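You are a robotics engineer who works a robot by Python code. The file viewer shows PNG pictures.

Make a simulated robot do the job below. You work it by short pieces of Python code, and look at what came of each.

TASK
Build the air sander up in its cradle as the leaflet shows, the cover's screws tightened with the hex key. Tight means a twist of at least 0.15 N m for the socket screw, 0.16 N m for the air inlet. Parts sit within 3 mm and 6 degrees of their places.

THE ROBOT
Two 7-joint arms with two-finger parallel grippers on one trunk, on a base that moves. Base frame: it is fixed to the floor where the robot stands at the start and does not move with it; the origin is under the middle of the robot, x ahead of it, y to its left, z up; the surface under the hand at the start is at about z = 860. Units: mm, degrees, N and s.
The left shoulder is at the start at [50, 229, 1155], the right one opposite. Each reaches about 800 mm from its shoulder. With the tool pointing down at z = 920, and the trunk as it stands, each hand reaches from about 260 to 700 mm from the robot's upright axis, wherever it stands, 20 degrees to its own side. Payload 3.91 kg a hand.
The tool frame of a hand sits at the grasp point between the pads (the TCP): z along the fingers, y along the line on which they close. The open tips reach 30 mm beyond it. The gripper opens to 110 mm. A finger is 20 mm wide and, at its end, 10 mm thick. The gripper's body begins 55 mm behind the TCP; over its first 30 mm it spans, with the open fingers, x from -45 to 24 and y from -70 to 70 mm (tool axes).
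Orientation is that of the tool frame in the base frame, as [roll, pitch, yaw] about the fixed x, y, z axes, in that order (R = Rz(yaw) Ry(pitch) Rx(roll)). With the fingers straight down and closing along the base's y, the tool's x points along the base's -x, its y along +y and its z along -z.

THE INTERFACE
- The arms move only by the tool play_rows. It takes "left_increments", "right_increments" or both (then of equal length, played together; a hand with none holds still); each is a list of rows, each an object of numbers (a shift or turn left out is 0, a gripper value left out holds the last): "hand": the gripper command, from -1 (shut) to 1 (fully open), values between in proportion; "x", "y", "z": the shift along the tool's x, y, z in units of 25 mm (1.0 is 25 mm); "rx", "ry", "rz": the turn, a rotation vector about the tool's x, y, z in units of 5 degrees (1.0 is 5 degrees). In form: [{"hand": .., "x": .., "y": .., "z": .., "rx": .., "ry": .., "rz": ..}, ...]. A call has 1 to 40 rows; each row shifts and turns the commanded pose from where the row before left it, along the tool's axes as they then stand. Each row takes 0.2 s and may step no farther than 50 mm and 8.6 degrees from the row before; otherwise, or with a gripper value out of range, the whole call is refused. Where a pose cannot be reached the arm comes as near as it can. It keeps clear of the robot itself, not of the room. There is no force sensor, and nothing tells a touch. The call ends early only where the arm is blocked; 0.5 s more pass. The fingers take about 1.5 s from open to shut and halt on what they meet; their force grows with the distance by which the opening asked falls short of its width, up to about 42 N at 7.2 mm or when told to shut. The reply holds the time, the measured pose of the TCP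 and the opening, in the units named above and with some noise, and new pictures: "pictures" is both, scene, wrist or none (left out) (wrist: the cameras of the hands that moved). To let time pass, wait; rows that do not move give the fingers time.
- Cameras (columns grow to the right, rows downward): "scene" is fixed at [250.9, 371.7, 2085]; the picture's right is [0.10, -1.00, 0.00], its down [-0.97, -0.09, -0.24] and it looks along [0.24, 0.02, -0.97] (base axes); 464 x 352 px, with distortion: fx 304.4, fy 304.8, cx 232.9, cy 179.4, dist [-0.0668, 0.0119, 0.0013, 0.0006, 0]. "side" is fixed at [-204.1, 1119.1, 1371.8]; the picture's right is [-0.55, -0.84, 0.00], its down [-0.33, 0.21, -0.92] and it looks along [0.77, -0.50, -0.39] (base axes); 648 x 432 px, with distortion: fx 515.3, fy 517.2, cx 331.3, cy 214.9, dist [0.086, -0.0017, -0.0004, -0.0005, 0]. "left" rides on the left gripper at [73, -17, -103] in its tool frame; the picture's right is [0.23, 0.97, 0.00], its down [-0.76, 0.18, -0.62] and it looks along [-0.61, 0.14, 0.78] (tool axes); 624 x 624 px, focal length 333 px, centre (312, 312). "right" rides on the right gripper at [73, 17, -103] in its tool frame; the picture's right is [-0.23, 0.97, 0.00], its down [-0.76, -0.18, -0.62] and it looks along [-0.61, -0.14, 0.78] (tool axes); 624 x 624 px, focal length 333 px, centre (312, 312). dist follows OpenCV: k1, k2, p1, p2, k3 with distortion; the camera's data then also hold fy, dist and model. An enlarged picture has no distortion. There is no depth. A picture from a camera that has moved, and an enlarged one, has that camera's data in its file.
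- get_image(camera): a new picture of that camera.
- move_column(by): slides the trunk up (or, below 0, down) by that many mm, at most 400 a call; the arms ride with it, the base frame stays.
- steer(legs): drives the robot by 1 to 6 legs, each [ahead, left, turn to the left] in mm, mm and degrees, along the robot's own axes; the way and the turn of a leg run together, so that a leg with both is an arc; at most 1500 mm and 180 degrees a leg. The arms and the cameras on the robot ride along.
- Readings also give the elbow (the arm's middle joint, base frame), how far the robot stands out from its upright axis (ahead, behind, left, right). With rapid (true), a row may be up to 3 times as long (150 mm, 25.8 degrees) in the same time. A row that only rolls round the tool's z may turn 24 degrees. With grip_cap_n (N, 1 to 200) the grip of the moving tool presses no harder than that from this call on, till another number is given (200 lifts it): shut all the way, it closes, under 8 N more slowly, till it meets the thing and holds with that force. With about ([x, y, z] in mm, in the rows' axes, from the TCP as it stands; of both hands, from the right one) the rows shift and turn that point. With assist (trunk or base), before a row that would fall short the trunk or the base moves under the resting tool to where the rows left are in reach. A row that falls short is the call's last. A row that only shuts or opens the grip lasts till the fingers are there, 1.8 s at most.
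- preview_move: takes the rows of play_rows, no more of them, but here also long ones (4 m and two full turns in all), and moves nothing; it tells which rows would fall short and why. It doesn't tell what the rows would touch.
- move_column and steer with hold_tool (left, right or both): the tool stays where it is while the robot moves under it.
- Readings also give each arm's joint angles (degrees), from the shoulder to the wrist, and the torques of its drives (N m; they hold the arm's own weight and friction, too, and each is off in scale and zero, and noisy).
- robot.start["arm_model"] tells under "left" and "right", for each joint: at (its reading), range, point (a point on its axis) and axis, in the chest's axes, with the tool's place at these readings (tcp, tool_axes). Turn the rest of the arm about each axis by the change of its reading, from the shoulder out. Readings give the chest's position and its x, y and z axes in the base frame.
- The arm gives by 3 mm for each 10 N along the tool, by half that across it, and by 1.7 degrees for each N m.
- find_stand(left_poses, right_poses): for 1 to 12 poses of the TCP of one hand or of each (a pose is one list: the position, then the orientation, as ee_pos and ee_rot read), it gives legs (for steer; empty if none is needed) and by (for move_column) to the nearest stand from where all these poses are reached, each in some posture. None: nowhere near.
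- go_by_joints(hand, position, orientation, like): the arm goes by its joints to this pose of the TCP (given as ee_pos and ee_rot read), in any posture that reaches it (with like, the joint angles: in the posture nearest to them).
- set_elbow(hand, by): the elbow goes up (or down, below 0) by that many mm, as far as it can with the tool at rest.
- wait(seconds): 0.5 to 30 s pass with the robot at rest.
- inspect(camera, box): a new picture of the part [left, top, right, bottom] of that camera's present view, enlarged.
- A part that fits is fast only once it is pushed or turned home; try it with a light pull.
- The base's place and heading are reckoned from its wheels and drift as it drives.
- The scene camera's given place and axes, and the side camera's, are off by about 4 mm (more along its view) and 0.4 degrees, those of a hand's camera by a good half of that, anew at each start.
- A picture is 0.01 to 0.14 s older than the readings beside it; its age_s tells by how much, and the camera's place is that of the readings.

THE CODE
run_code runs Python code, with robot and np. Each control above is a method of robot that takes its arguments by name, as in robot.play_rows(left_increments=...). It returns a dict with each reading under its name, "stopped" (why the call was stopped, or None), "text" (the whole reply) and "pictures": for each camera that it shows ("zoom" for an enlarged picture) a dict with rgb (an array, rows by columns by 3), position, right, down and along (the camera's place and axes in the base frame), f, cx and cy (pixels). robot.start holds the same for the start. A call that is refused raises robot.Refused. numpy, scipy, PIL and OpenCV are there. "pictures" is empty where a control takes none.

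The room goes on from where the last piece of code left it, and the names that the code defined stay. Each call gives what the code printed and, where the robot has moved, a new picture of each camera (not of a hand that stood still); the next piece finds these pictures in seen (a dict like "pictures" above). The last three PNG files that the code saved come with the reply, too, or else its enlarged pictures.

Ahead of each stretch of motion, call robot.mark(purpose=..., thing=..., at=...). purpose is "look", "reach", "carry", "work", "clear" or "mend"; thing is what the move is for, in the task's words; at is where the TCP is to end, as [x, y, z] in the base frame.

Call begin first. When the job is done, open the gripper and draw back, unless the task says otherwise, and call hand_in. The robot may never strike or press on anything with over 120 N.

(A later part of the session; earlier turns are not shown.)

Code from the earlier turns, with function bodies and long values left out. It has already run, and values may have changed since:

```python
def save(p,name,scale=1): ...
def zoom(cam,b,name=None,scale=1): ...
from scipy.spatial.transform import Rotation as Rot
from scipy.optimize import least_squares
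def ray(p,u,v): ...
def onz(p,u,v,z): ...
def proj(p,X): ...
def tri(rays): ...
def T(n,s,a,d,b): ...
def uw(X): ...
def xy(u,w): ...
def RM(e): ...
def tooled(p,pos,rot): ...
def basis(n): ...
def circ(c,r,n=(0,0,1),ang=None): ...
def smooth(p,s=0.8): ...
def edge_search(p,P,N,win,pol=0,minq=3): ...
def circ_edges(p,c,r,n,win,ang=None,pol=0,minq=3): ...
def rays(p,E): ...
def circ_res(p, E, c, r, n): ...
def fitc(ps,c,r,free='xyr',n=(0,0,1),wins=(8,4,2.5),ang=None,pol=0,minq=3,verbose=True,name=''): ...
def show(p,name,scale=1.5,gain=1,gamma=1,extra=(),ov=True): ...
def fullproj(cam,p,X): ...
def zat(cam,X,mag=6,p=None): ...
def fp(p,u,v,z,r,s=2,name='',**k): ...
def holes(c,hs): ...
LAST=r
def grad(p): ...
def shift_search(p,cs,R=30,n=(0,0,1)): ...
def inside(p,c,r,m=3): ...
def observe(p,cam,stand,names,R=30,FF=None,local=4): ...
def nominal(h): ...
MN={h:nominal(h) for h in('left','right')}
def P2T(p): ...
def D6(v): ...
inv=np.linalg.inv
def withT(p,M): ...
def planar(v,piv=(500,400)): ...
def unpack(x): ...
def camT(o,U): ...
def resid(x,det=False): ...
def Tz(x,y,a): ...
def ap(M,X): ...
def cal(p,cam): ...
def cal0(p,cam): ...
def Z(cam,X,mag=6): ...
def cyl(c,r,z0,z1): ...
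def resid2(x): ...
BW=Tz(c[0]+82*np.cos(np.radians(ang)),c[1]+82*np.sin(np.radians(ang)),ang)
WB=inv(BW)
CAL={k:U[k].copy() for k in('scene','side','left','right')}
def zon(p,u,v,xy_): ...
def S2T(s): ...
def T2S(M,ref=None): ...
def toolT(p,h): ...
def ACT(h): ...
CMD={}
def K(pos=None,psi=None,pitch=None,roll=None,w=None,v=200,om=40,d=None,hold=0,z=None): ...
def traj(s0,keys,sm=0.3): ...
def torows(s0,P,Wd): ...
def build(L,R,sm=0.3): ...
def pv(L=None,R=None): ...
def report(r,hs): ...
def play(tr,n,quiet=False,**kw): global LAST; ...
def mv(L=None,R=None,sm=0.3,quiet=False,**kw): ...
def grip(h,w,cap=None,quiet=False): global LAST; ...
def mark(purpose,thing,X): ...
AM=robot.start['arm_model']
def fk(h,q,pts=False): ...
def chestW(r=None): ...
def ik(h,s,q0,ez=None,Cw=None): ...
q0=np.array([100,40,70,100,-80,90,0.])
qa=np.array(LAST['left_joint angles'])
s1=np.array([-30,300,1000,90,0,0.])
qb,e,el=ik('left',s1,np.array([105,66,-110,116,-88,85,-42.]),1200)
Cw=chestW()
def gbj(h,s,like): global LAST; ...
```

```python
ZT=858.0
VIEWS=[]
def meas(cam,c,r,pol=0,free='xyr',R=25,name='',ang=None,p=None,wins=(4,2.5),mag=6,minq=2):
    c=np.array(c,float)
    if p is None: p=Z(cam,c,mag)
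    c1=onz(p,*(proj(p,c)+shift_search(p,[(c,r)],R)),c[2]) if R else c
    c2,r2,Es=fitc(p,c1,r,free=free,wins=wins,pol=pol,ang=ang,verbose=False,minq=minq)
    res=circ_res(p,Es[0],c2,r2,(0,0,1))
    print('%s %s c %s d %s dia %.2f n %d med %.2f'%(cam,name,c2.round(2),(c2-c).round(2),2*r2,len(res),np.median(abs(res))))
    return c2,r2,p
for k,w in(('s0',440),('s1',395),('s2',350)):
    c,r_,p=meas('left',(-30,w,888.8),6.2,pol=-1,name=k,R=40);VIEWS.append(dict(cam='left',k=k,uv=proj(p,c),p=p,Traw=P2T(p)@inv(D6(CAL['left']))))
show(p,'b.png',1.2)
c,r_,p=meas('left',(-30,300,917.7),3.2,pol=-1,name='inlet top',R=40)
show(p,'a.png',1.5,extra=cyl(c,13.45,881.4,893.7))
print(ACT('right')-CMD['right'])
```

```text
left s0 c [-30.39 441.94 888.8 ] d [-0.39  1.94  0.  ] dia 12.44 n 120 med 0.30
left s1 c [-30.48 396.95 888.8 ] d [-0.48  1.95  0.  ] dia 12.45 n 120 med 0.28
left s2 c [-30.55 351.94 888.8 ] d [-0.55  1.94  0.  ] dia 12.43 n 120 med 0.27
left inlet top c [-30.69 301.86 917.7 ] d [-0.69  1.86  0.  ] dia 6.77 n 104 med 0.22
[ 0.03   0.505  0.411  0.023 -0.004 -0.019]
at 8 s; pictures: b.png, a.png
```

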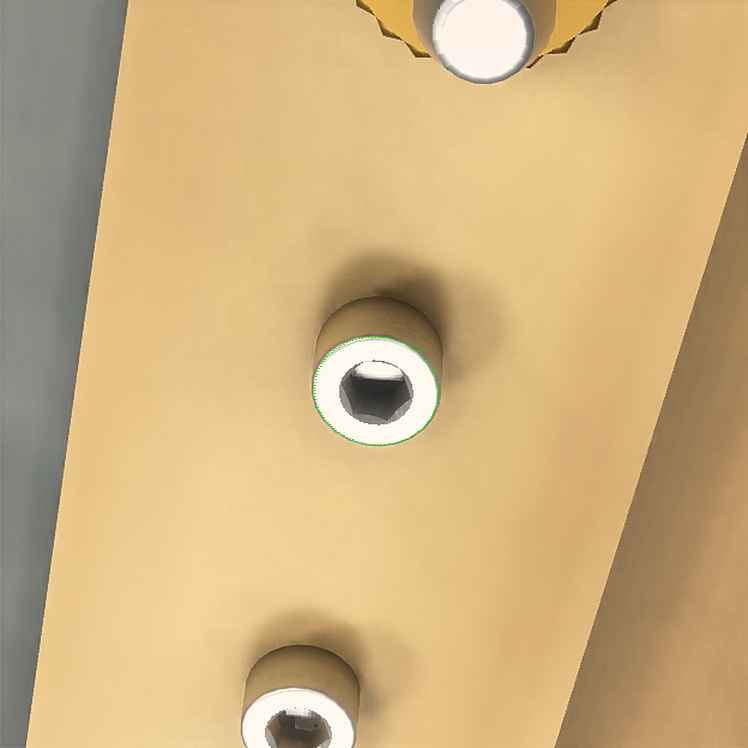

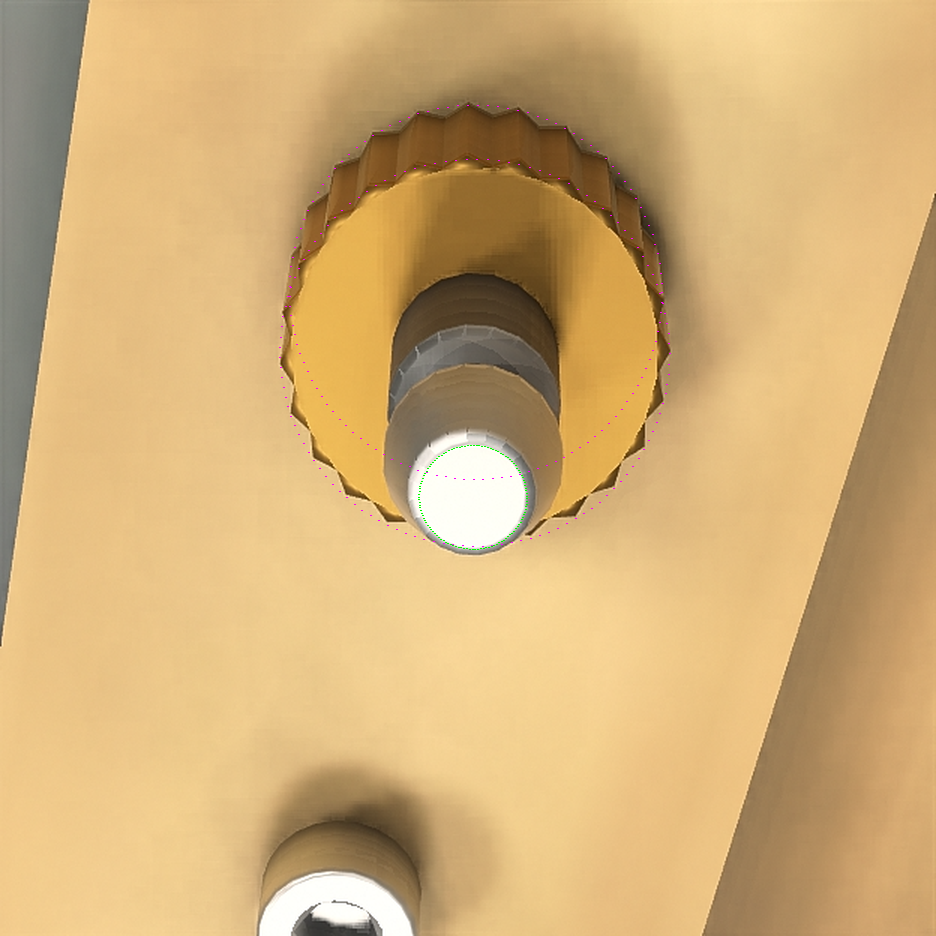

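```python
L=[K((-30.5+1.0,301.2,945),w=45,v=90),K(z=914.5,v=50)];R=[K((-90,-240,1080),psi=20,pitch=0,roll=0,w=50)]
pv(L=L,R=R)
mark('reach','air inlet',[-30,301,914.5])
r=mv(L=L,R=R)
c,r_,p=meas('left',(-30.6,301.8,917.7),3.3,pol=-1,name='inlet top',R=30,wins=(6,3))
p=Z('left',(-30.6,301.8,900),3);show(p,'a.png',1.5,extra=cyl(c,13.45,881.4,893.7))
```

```text
9 rows: every row is in reach
left t=10.0 act [-32.51 302.88 914.24  90.05   0.03  -0.04] err [-3.01  1.68 -0.26  0.05  0.03 -0.04] w 45.2
    q [98.9, 66.8, -110.5, 115.6, -92.2, 77.4, -41.6] tq [9.87, -1.42, 6.26, 0.36, 0.08, 0.04, -0.07] chest z 1154.7
right t=10.0 act [ -90.43 -239.61 1081.63   19.76    0.03   -0.26] err [-0.43  0.39  1.63 -0.24  0.03 -0.26] w 49.8
    q [102.4, 63.3, -79.1, 126.7, -72.2, 104.1, -133.5] tq [8.85, -2.36, 5.68, -1.63, 0.19, 0.1, 0.05] chest z 1154.7
left inlet top c [-31.76 302.17 917.7 ] d [-1.16  0.37  0.  ] dia 6.53 n 118 med 0.20
at 10 s; pictures: scene, right, left, side, a.png
```

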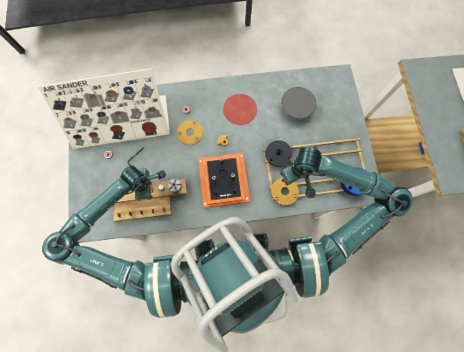

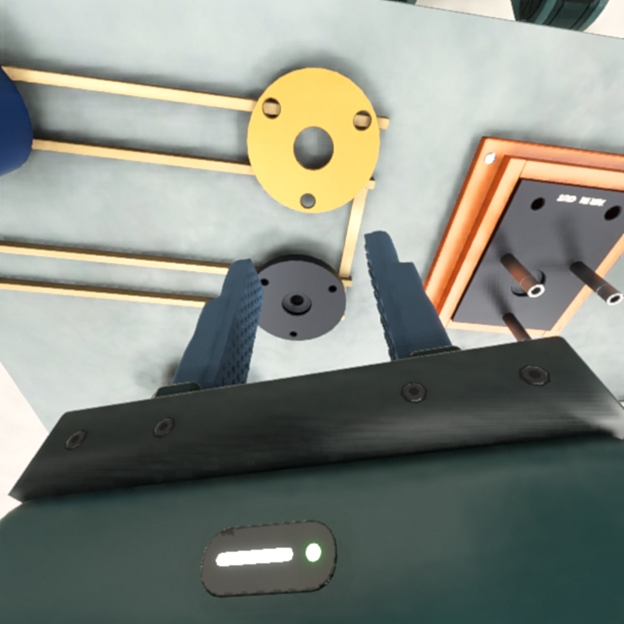

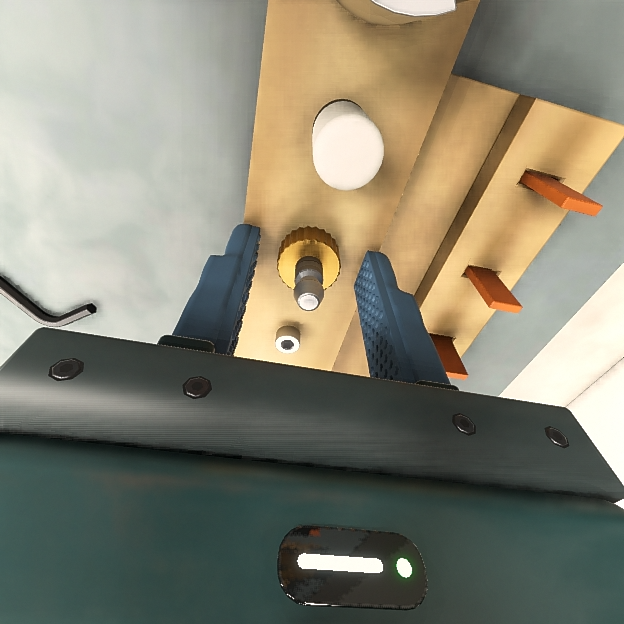

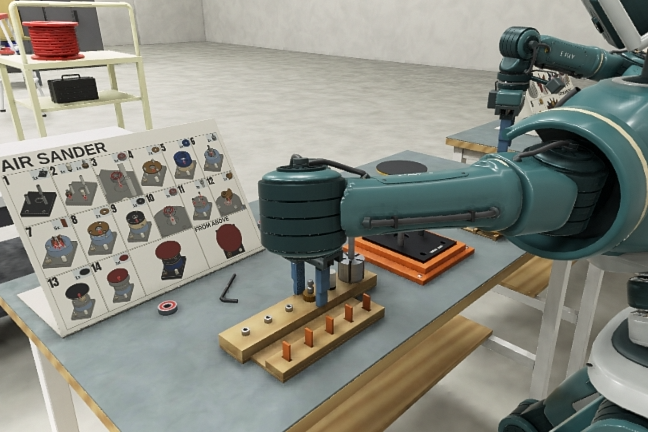

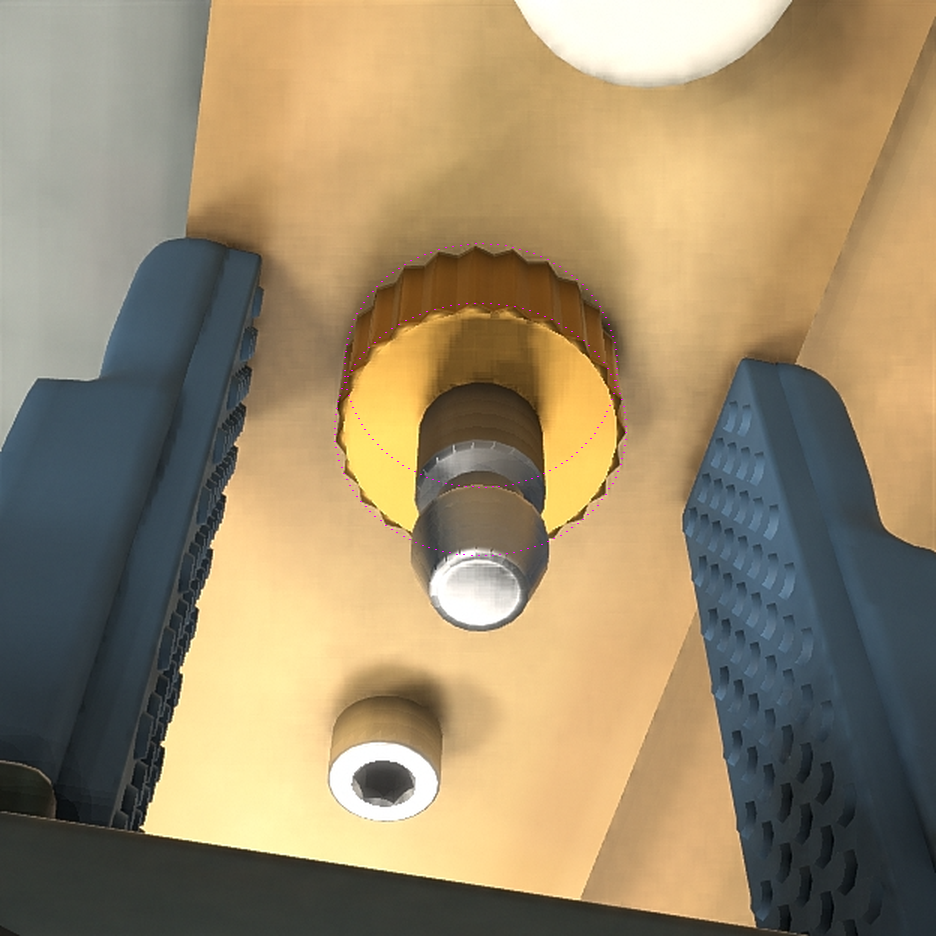

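```python
r=mv(L=[K(d=(0.7,-1.1,0),w=0,hold=0.2),K(hold=0.6)],sm=0.01,grip_cap_n=15)
c,r_,p=meas('left',(-31.76,302.17,917.7),3.3,pol=-1,name='inlet top',R=30,wins=(6,3))
c,r_,p=meas('left',(-31.7,352.2,888.8),6.2,pol=-1,name='s2',R=30,wins=(6,3))
mark('carry','air inlet',[-82,36,935])
r=mv(L=[K(d=(0,0,25),v=50)])
p=Z('side',(-30,300,900));show(p,'a.png',1.8)
p=Z('left',(-30.6,301.8,920),4);show(p,'b.png',1.2)
```

```text
left t=11.3 act [-30.73 301.63 914.76  89.99   0.01  -0.08] err [-1.93  1.53  0.26 -0.01  0.01 -0.08] w 27.6
    q [98.8, 66.5, -110.4, 115.4, -92.2, 77.4, -41.6] tq [9.18, -1.44, 6.3, 0.28, 0.05, -0.04, -0.02] chest z 1154.7
left inlet top c [-30.76 302.22 917.7 ] d [1.   0.05 0.  ] dia 6.56 n 118 med 0.22
left s2 c [-31.04 352.63 888.8 ] d [0.66 0.43 0.  ] dia 12.48 n 120 med 0.35
left t=12.5 act [-28.97 301.45 940.    89.93   0.04  -0.18] err [-0.17  1.35  0.5  -0.07  0.04 -0.18] w 26.7
    q [101.2, 67.0, -108.3, 115.9, -89.7, 80.8, -42.0] tq [9.94, -1.17, 6.54, 0.05, 0.13, 0.04, -0.07] chest z 1154.7
at 13 s; pictures: scene, left, side, a.png, b.png
```

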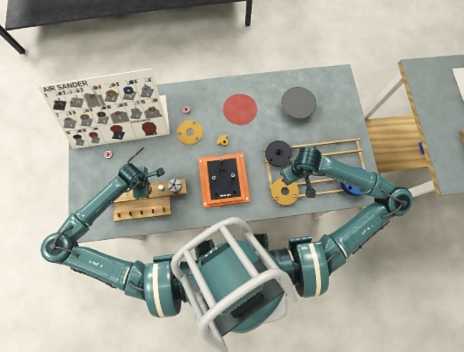

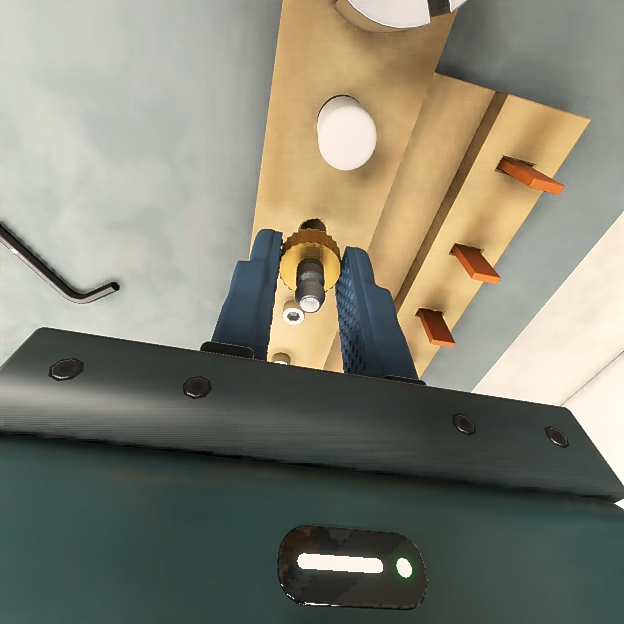

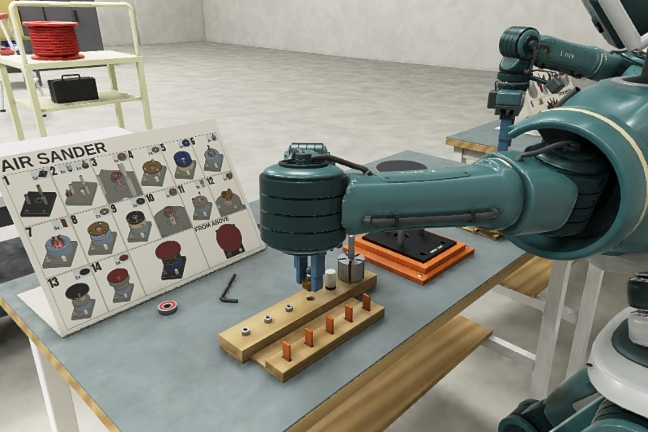

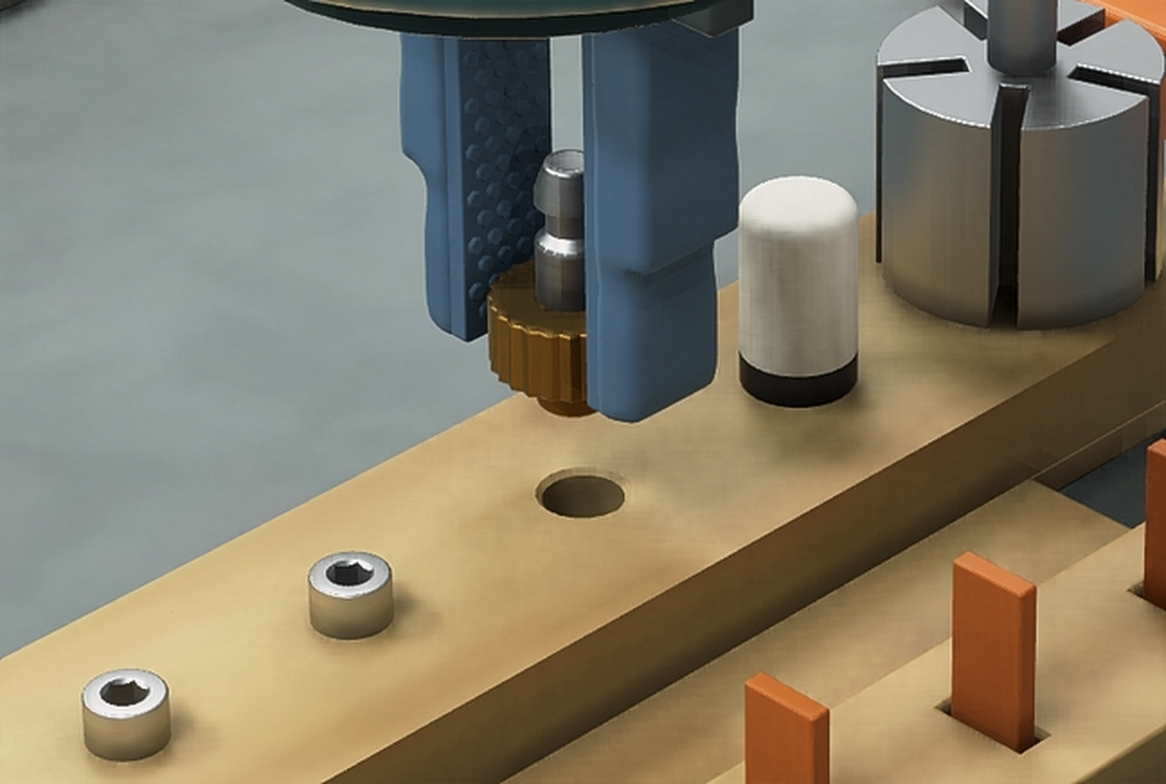

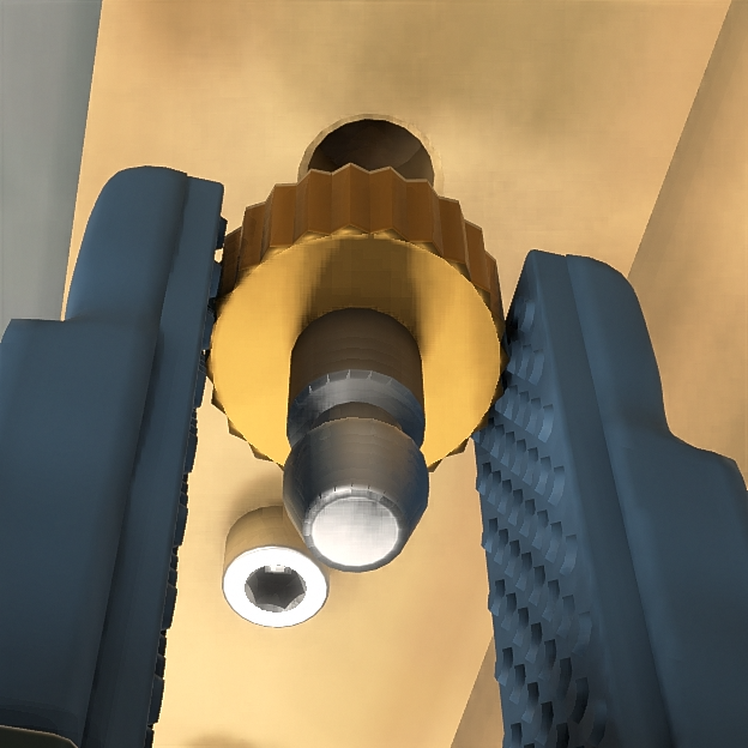

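```python
def Zt(h,Xt,mag=6):
    # zoom on a point in the tool frame; picture pose given in the tool frame
    Mt=MN[h]@D6(CAL[h]);p0=withT(dict(f=333.1,cx=312.,cy=312.),Mt)
    q=withT(zat(h,np.array(Xt,float),mag,p0),Mt);q['cam']=h;return q
def frontz(p,u,v,c,r):
    o,d=ray(p,u,v);a=d[:2]@d[:2];b=2*(o[:2]-c[:2])@d[:2];cc=(o[:2]-c[:2])@(o[:2]-c[:2])-r*r
    t=(-b-np.sqrt(max(b*b-4*a*cc,0)))/2/a;return (o+t*d)[2]
ps=Z('side',(-30,300,900))
print('stub bottom',frontz(ps,575/1.8,416/1.8,np.array([-29.5,300]),6),'knurl bottom',frontz(ps,570/1.8,403/1.8,np.array([-29.5,300]),13.4),'hole',onz(ps,580/1.8,492/1.8,881.4))
pt=Zt('left',(0,0,5))
ct,_,_=meas('left',(0,0,-3.1),3.3,pol=-1,p=pt,R=30,wins=(6,3),name='top')
ck,_,_=meas('left',(ct[0],ct[1],20.9),12.5,p=pt,R=6,wins=(6,3),name='knurl',pol=-1)
show(pt,'a.png',1.3)
L=[K(z=1020,v=120,psi=105),K((-70,110,1020),psi=160,om=42),K((-82+1,36,990),psi=190,om=42),K(z=937,psi=200,v=80)]
pv(L=L+[K(psi=-70)])
```

```text
stub bottom 899.1998429213177 knurl bottom 906.0837375579872 hole [-29.387 300.294 881.4  ]
left top c [-0.46  0.03 -3.1 ] d [-0.46  0.03  0.  ] dia 6.56 n 118 med 0.22
left knurl c [-0.43  0.08 20.9 ] d [ 0.03  0.05 -0.  ] dia 25.24 n 91 med 0.36
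53 rows: every row is in reach
at 13 s; pictures: scene, side, a.png
```

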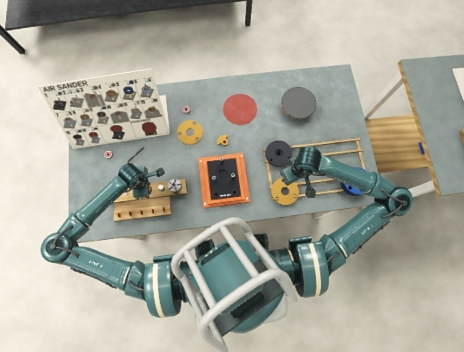

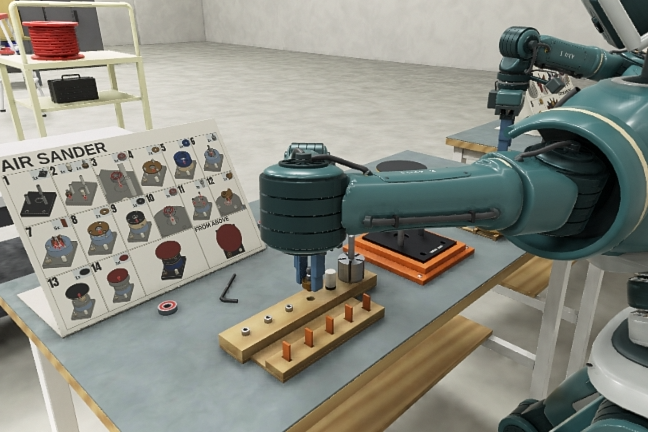

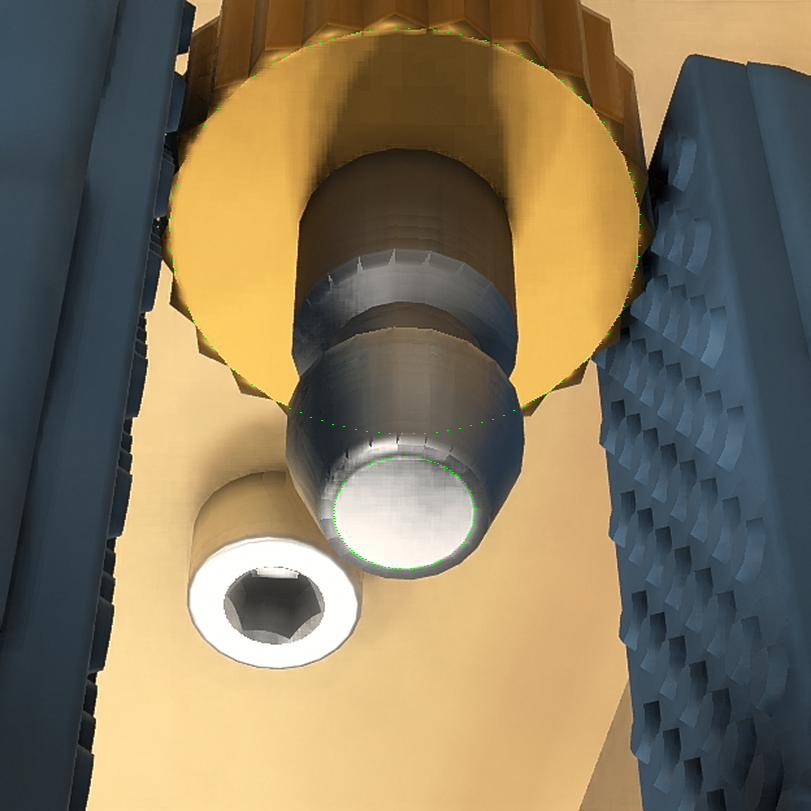

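```python
r=mv(L=L)
pp=Z('left',(-40,20,900),2.2);show(pp,'a.png',1.4,gamma=0.7)
ps=Z('side',(-82,36,900));show(ps,'b.png',1.6,gamma=0.7)
```

```text
left t=16.8 act [-82.05  36.5  938.11 199.93   0.04  -0.14] err [-1.05  0.5   1.11 -0.07  0.04 -0.14] w 26.7
    q [105.2, 20.2, -110.3, 116.4, -83.3, 70.7, 112.3] tq [11.69, -0.18, 5.47, -0.94, -0.03, -0.03, -0.04] chest z 1154.0
at 17 s; pictures: scene, left, side, a.png, b.png
```

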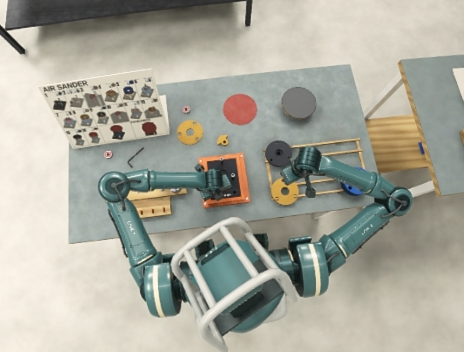

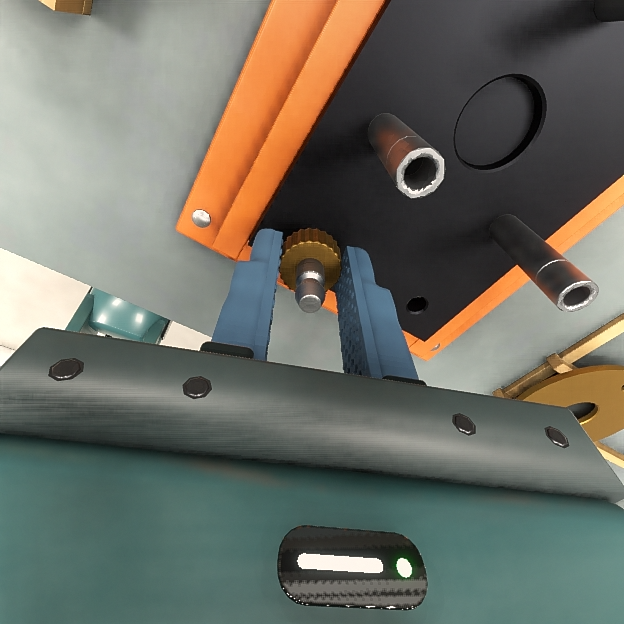

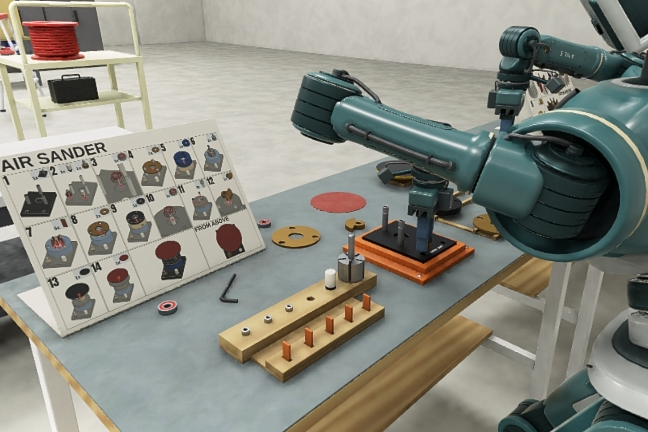

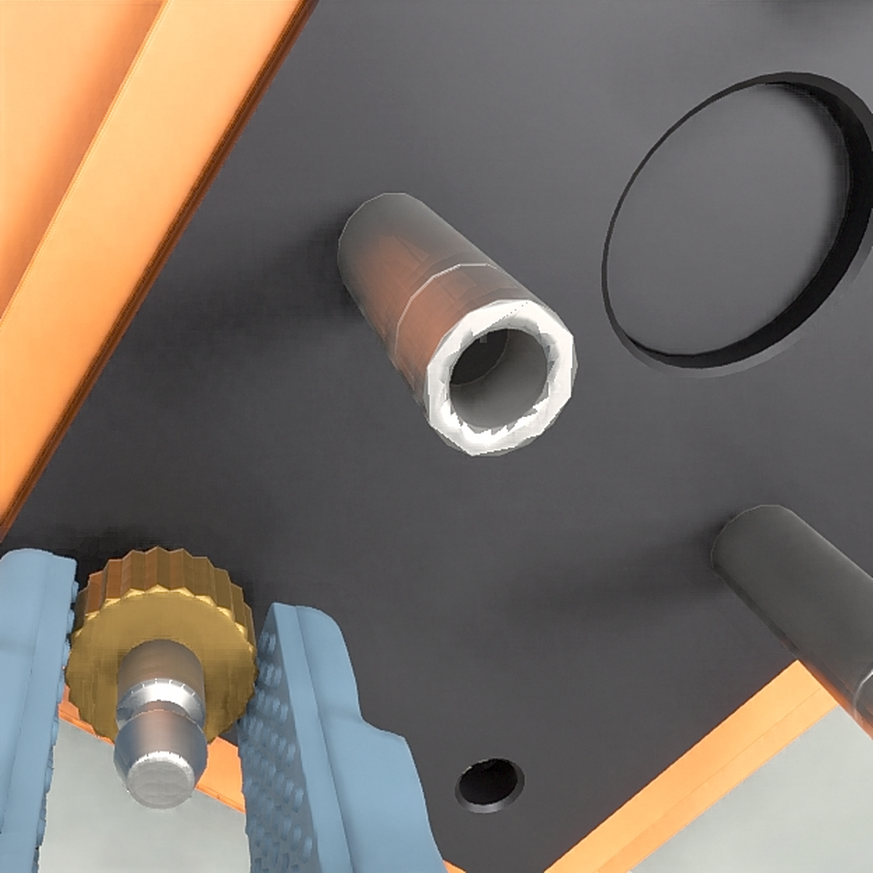

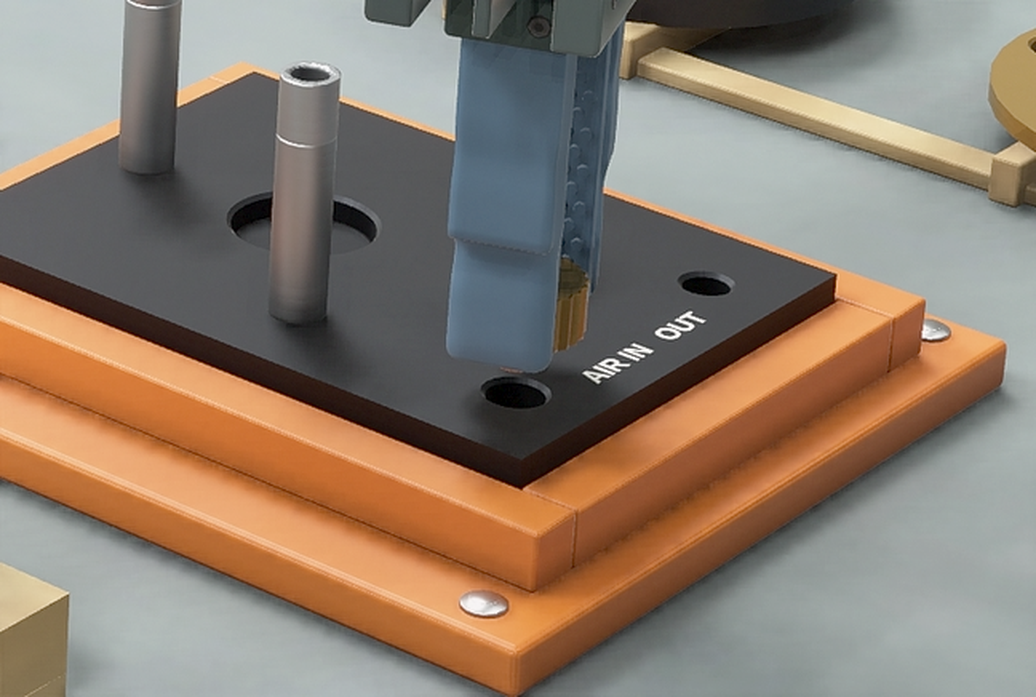

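```python
ZB=889.7;ZP=945.1
PC=[np.array([45*np.cos(np.radians(a)),45*np.sin(np.radians(a))]) for a in(0,125,-125)]
FW={'pocket':((0,0,ZB),17.2,0),'in':((-82,36,ZB),7.25,0),'out':((-82,-36,ZB),6.15,0)}
for i in range(3): FW['post%d'%i]=((*PC[i],ZP-0.4),6.15,-1)
def feat(h,k,R=35,mag=None,FF=None,ang=None,verbose=True):
    c,r,pol=(FF or FW)[k][:3];c=np.array(c,float)
    p0=cal(robot.get_image(camera=h)['pictures'][h],h);dist=(c-p0['position'])@p0['along']
    mag=mag or float(np.clip(0.33*624/(333*r/dist),1,6))
    p=Z(h,c,mag)
    c1=onz(p,*(proj(p,c)+shift_search(p,[(c,r)],R)),c[2])
    c2,r2,Es=fitc(p,c1,r,wins=(7,4,2.5),pol=pol,ang=ang,verbose=False,minq=1.5)
    res=circ_res(p,Es[0],c2,r2,(0,0,1))
    if verbose: print('  %s d %s dia %.2f n %d med %.2f'%(k,(c2-c)[:2].round(2),2*r2,len(res),np.median(abs(res))))
    return dict(k=k,c=c,app=c2,r=r2,p=p,o=np.array(p['position']))
def solve_off(fs,zs=0.6,rot=False):
    # true camera = reported + off
    def f(x):
        e=[]
        for F_ in fs:
            d=F_['app']-F_['o'];d=d/np.linalg.norm(d)
            if rot: d=Rot.from_rotvec(np.radians(x[3:6])).apply(d)
            e+=list(np.cross(F_['c']-F_['o']-x[:3],d)/0.08)
        e+=[x[0]/3,x[1]/3,x[2]/(zs*2)]
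        if rot: e+=list(x[3:6]/0.2)
        return e
    s=least_squares(f,np.zeros(6 if rot else 3),loss='soft_l1')
    print('  off',s.x.round(2),'res',[round(np.linalg.norm(s.fun[3*i:3*i+3])*0.08,2) for i in range(len(fs))]);return s.x
LOC=[]
def loc(h,ks,FF=None,**kw):
    fs=[feat(h,k,FF=FF,**kw) if isinstance(k,str) else k for k in ks];off=solve_off(fs);a=ACT(h);t=a.copy();t[:3]+=off[:3]
    print('  TRUE',h,t.round(2),'true-cmd',(t-CMD[h]).round(2));LOC.append(dict(h=h,cmd=CMD[h].copy(),act=a,true=t,fs=fs));return t,fs
t,fs=loc('left',['pocket','out','post1','post2']);solve_off(fs,rot=True)
show(fs[0]['p'],'a.png',1,gamma=.7);show(fs[2]['p'],'b.png',1);show(fs[1]['p'],'c.png',1,gamma=.7)
```

```text
pocket d [-1.3   0.33] dia 34.56 n 118 med 0.23
  out d [-1.45  0.65] dia 12.47 n 109 med 0.23
  post1 d [-1.2  -0.15] dia 12.62 n 66 med 0.60
  post2 d [-1.51 -0.86] dia 12.42 n 73 med 0.68
  off [ 1.34 -0.52 -0.5 ] res [np.float64(0.07), np.float64(0.41), np.float64(0.45), np.float64(0.5)]
  TRUE left [-80.7   35.98 937.61 199.93   0.04  -0.14] true-cmd [ 0.3  -0.02  0.61 -0.07  0.04 -0.14]
  off [ 1.11  0.5  -1.11 -0.43  0.02  0.18] res [np.float64(0.1), np.float64(0.06), np.float64(0.05), np.float64(0.47)]
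at 17 s; pictures: a.png, b.png, c.png
```

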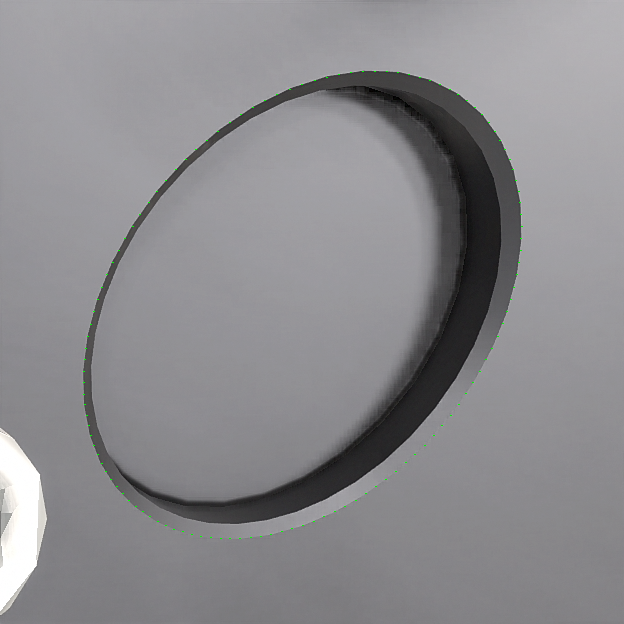

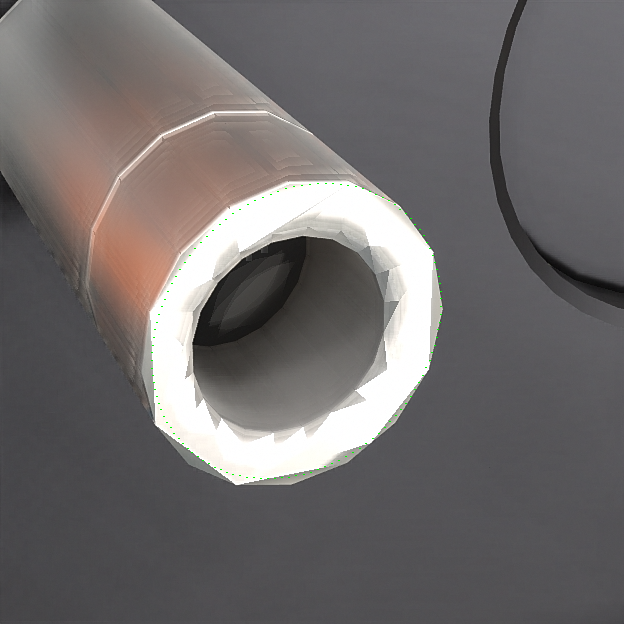

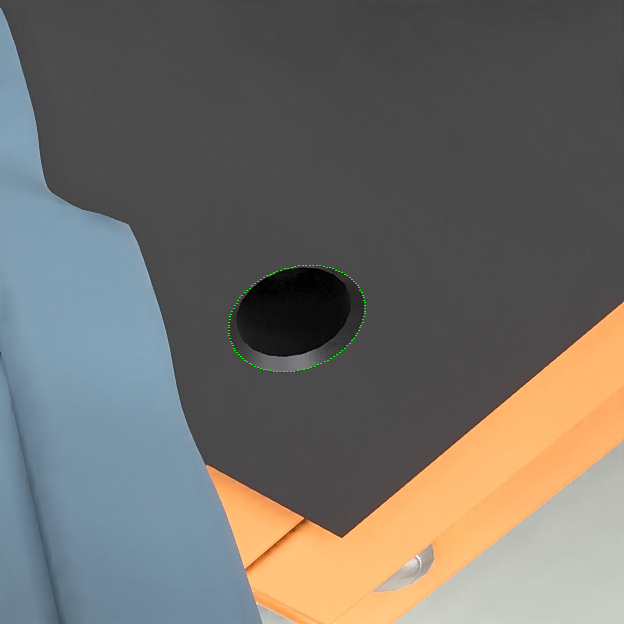

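```python
fs=[feat('right',k) for k in('out','in','post2')];off=solve_off(fs)
p=fs[1]['p'];p['position']=p['position']+off
show(p,'a.png',1.5,gamma=.6,extra=cyl((-81.05,35.9),6,897,904.5)+cyl((-81.05,35.9),13.45,904.5,916.8))
ps=Z('side',(-82,36,900));show(ps,'b.png',2.2,gamma=0.7,ov=False,extra=cyl((-81.05,35.9),13.45,904.5,916.8)+[circ((-82,36,ZB),7.25)])
```

```text
out d [-0.59  0.93] dia 12.43 n 118 med 0.23
  in d [-4.04 -9.16] dia 13.82 n 53 med 0.64
  post2 d [0.38 1.43] dia 12.61 n 109 med 0.58
  off [ 1.63  1.55 -3.31] res [np.float64(0.1), np.float64(8.03), np.float64(0.06)]
at 17 s; pictures: a.png, b.png
```

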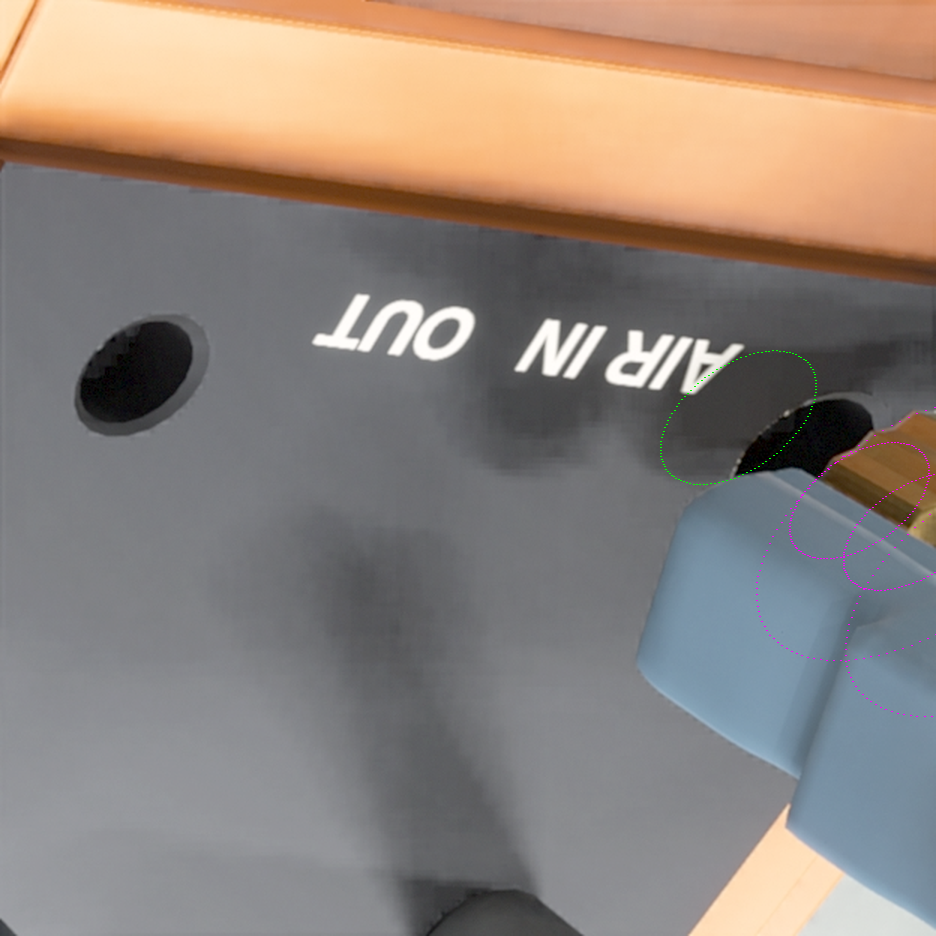

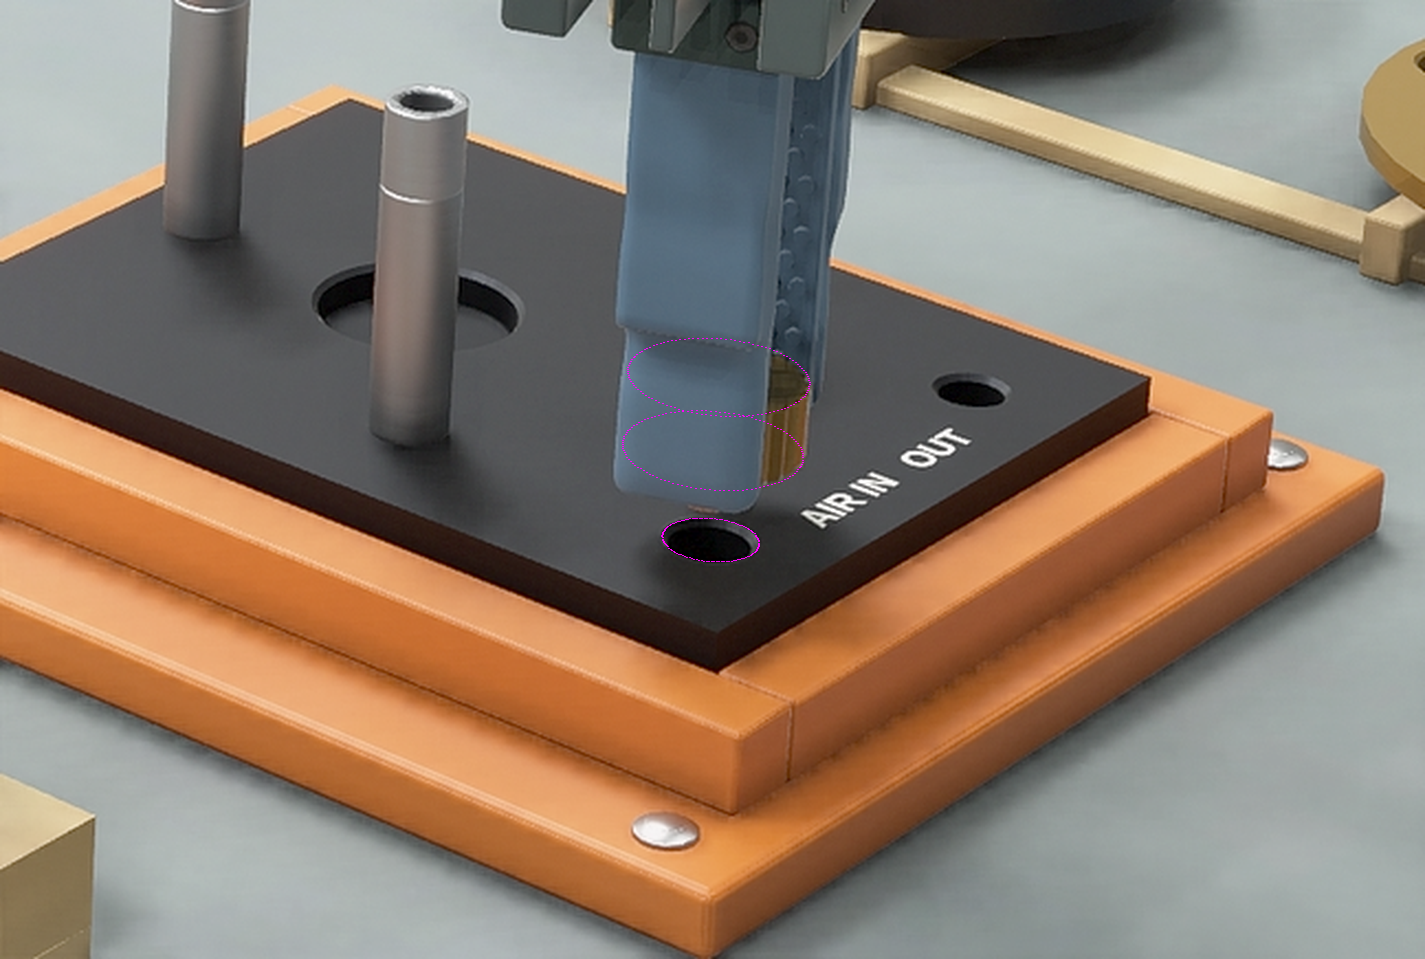

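```python
r=mv(L=[K(d=(-0.95,0.1,-4),v=20),K(d=(0,0,-7),v=15)])
t,fs=loc('left',['pocket','out'])
def inlet_in_hand():
    pt=Zt('left',(0,0,5))
    ct,_,_=meas('left',(0,0,-3.1),3.3,pol=-1,p=pt,R=40,wins=(6,3),name='top')
    ck,_,_=meas('left',(ct[0],ct[1],20.9),12.5,p=pt,R=10,wins=(6,3),name='knurl',pol=-1);return pt
pt=inlet_in_hand()
ps=Z('side',(-82,36,900));show(ps,'b.png',2.2,gamma=0.7,ov=False,extra=cyl((-82,36),13.45,t[2]-33.1,t[2]-20.8))
```

```text
left t=17.9 act [-82.22  36.77 927.52 199.94   0.06  -0.02] err [-0.27  0.67  1.52 -0.06  0.06 -0.02] w 26.7
    q [104.1, 20.0, -111.1, 116.4, -84.8, 69.9, 112.7] tq [9.52, 0.35, 3.6, -0.45, -0.2, 0.1, -0.12] chest z 1154.2
  pocket d [-0.65  0.81] dia 34.38 n 118 med 0.20
  out d [-0.28  1.04] dia 12.41 n 112 med 0.21
  off [ 0.56 -0.5   0.62] res [np.float64(0.03), np.float64(0.03)]
  TRUE left [-81.66  36.28 928.14 199.94   0.06  -0.02] true-cmd [ 0.29  0.18  2.14 -0.06  0.06 -0.02]
left top c [ 1.   -0.03 -3.1 ] d [ 1.   -0.03  0.  ] dia 6.52 n 60 med 0.50
left knurl c [-0.11  0.04 20.9 ] d [-1.11  0.07 -0.  ] dia 25.41 n 73 med 0.90
at 18 s; pictures: scene, left, side, b.png
```

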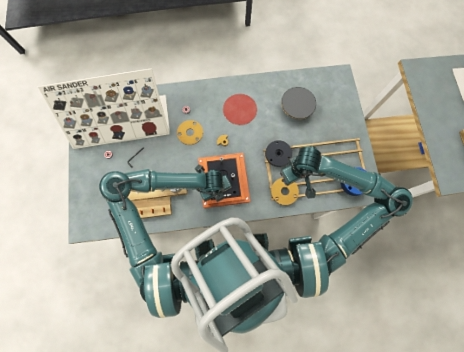

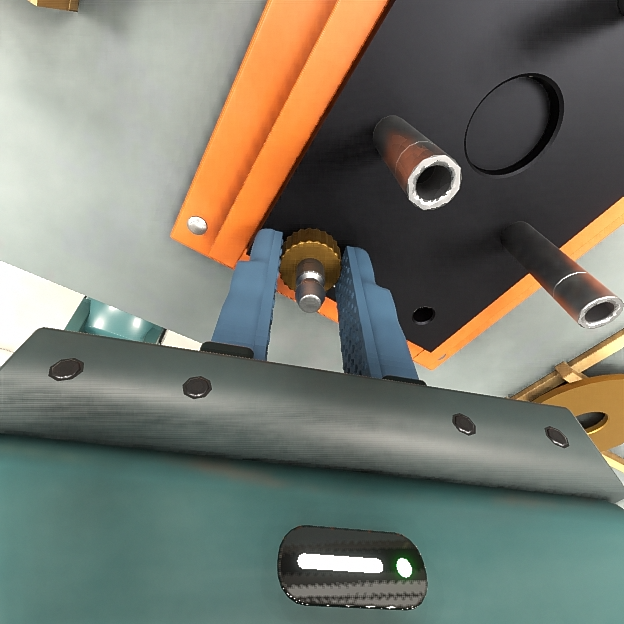

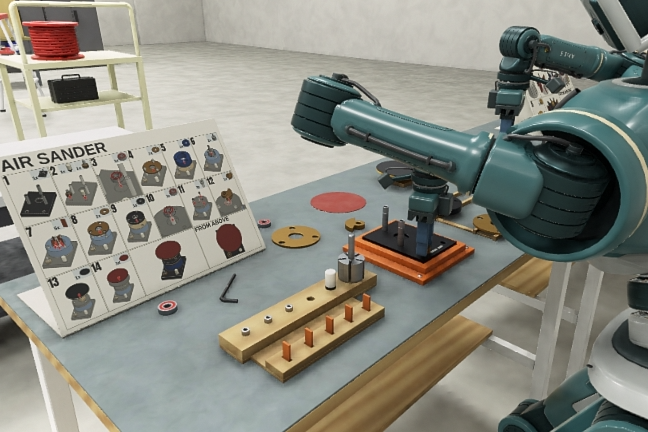

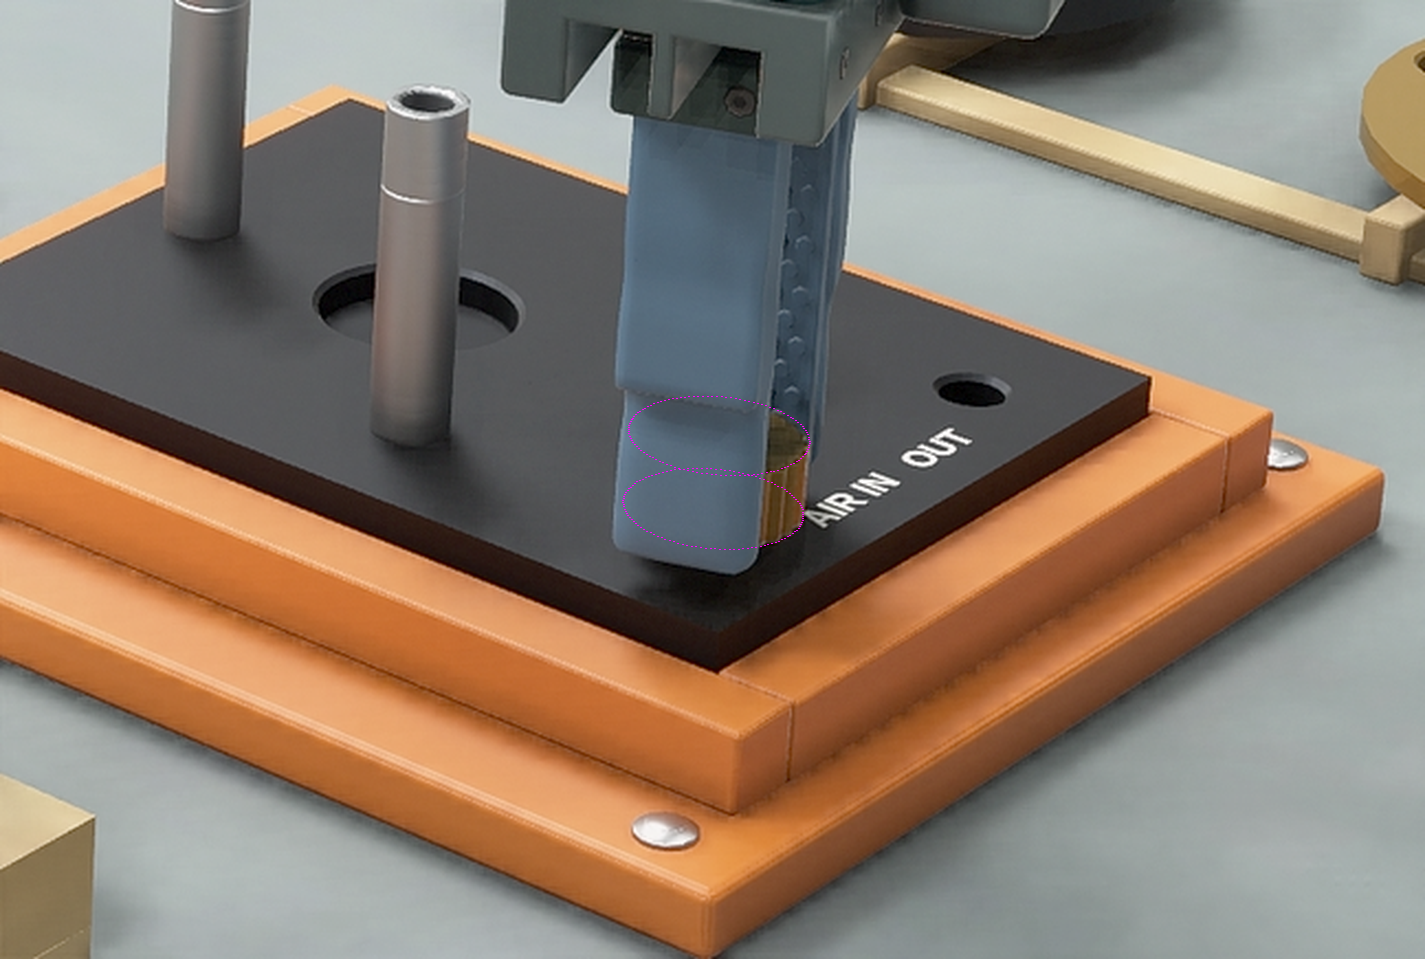

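```python
def roll(h,deg,step=22,w=None,quiet=False,**kw):
    # clockwise from above = positive
    n=int(np.ceil(abs(deg)/step+0.8));wt=np.ones(n);
    if n>2: wt[0]=wt[-1]=0.6
    a=np.cumsum(wt/wt.sum()*deg);P=np.repeat(CMD[h][None],n,0);P[:,3]-=a
    return play({h:(P,[w]*n)},n,quiet,**kw)
mark('work','air inlet',[-82,36,925])
r=roll('left',270)
t,fs=loc('left',['pocket','out'])
ps=Z('side',(-82,36,900));show(ps,'b.png',2.2,gamma=0.7,ov=False,extra=cyl((-82,36),13.45,t[2]-33.1,t[2]-20.8))
```

```text
left t=21.1 act [-83.23  36.01 926.44 -70.07  -0.09   0.1 ] err [-1.28 -0.09  0.44 -0.07 -0.09  0.1 ] w 26.7
    q [99.4, 21.5, -106.4, 116.4, -87.9, 74.5, -156.8] tq [10.88, 0.26, 5.39, -0.79, 0.0, 0.04, -0.17] chest z 1154.6
  pocket d [-0.89  1.84] dia 34.38 n 55 med 0.69
  out d [ 2.36 -4.61] dia 11.92 n 58 med 0.80
  off [-0.79 -0.48  1.55] res [np.float64(0.26), np.float64(4.78)]
  TRUE left [-84.02  35.52 928.   -70.07  -0.09   0.1 ] true-cmd [-2.07 -0.58  2.   -0.07 -0.09  0.1 ]
at 21 s; pictures: scene, left, side, b.png
```

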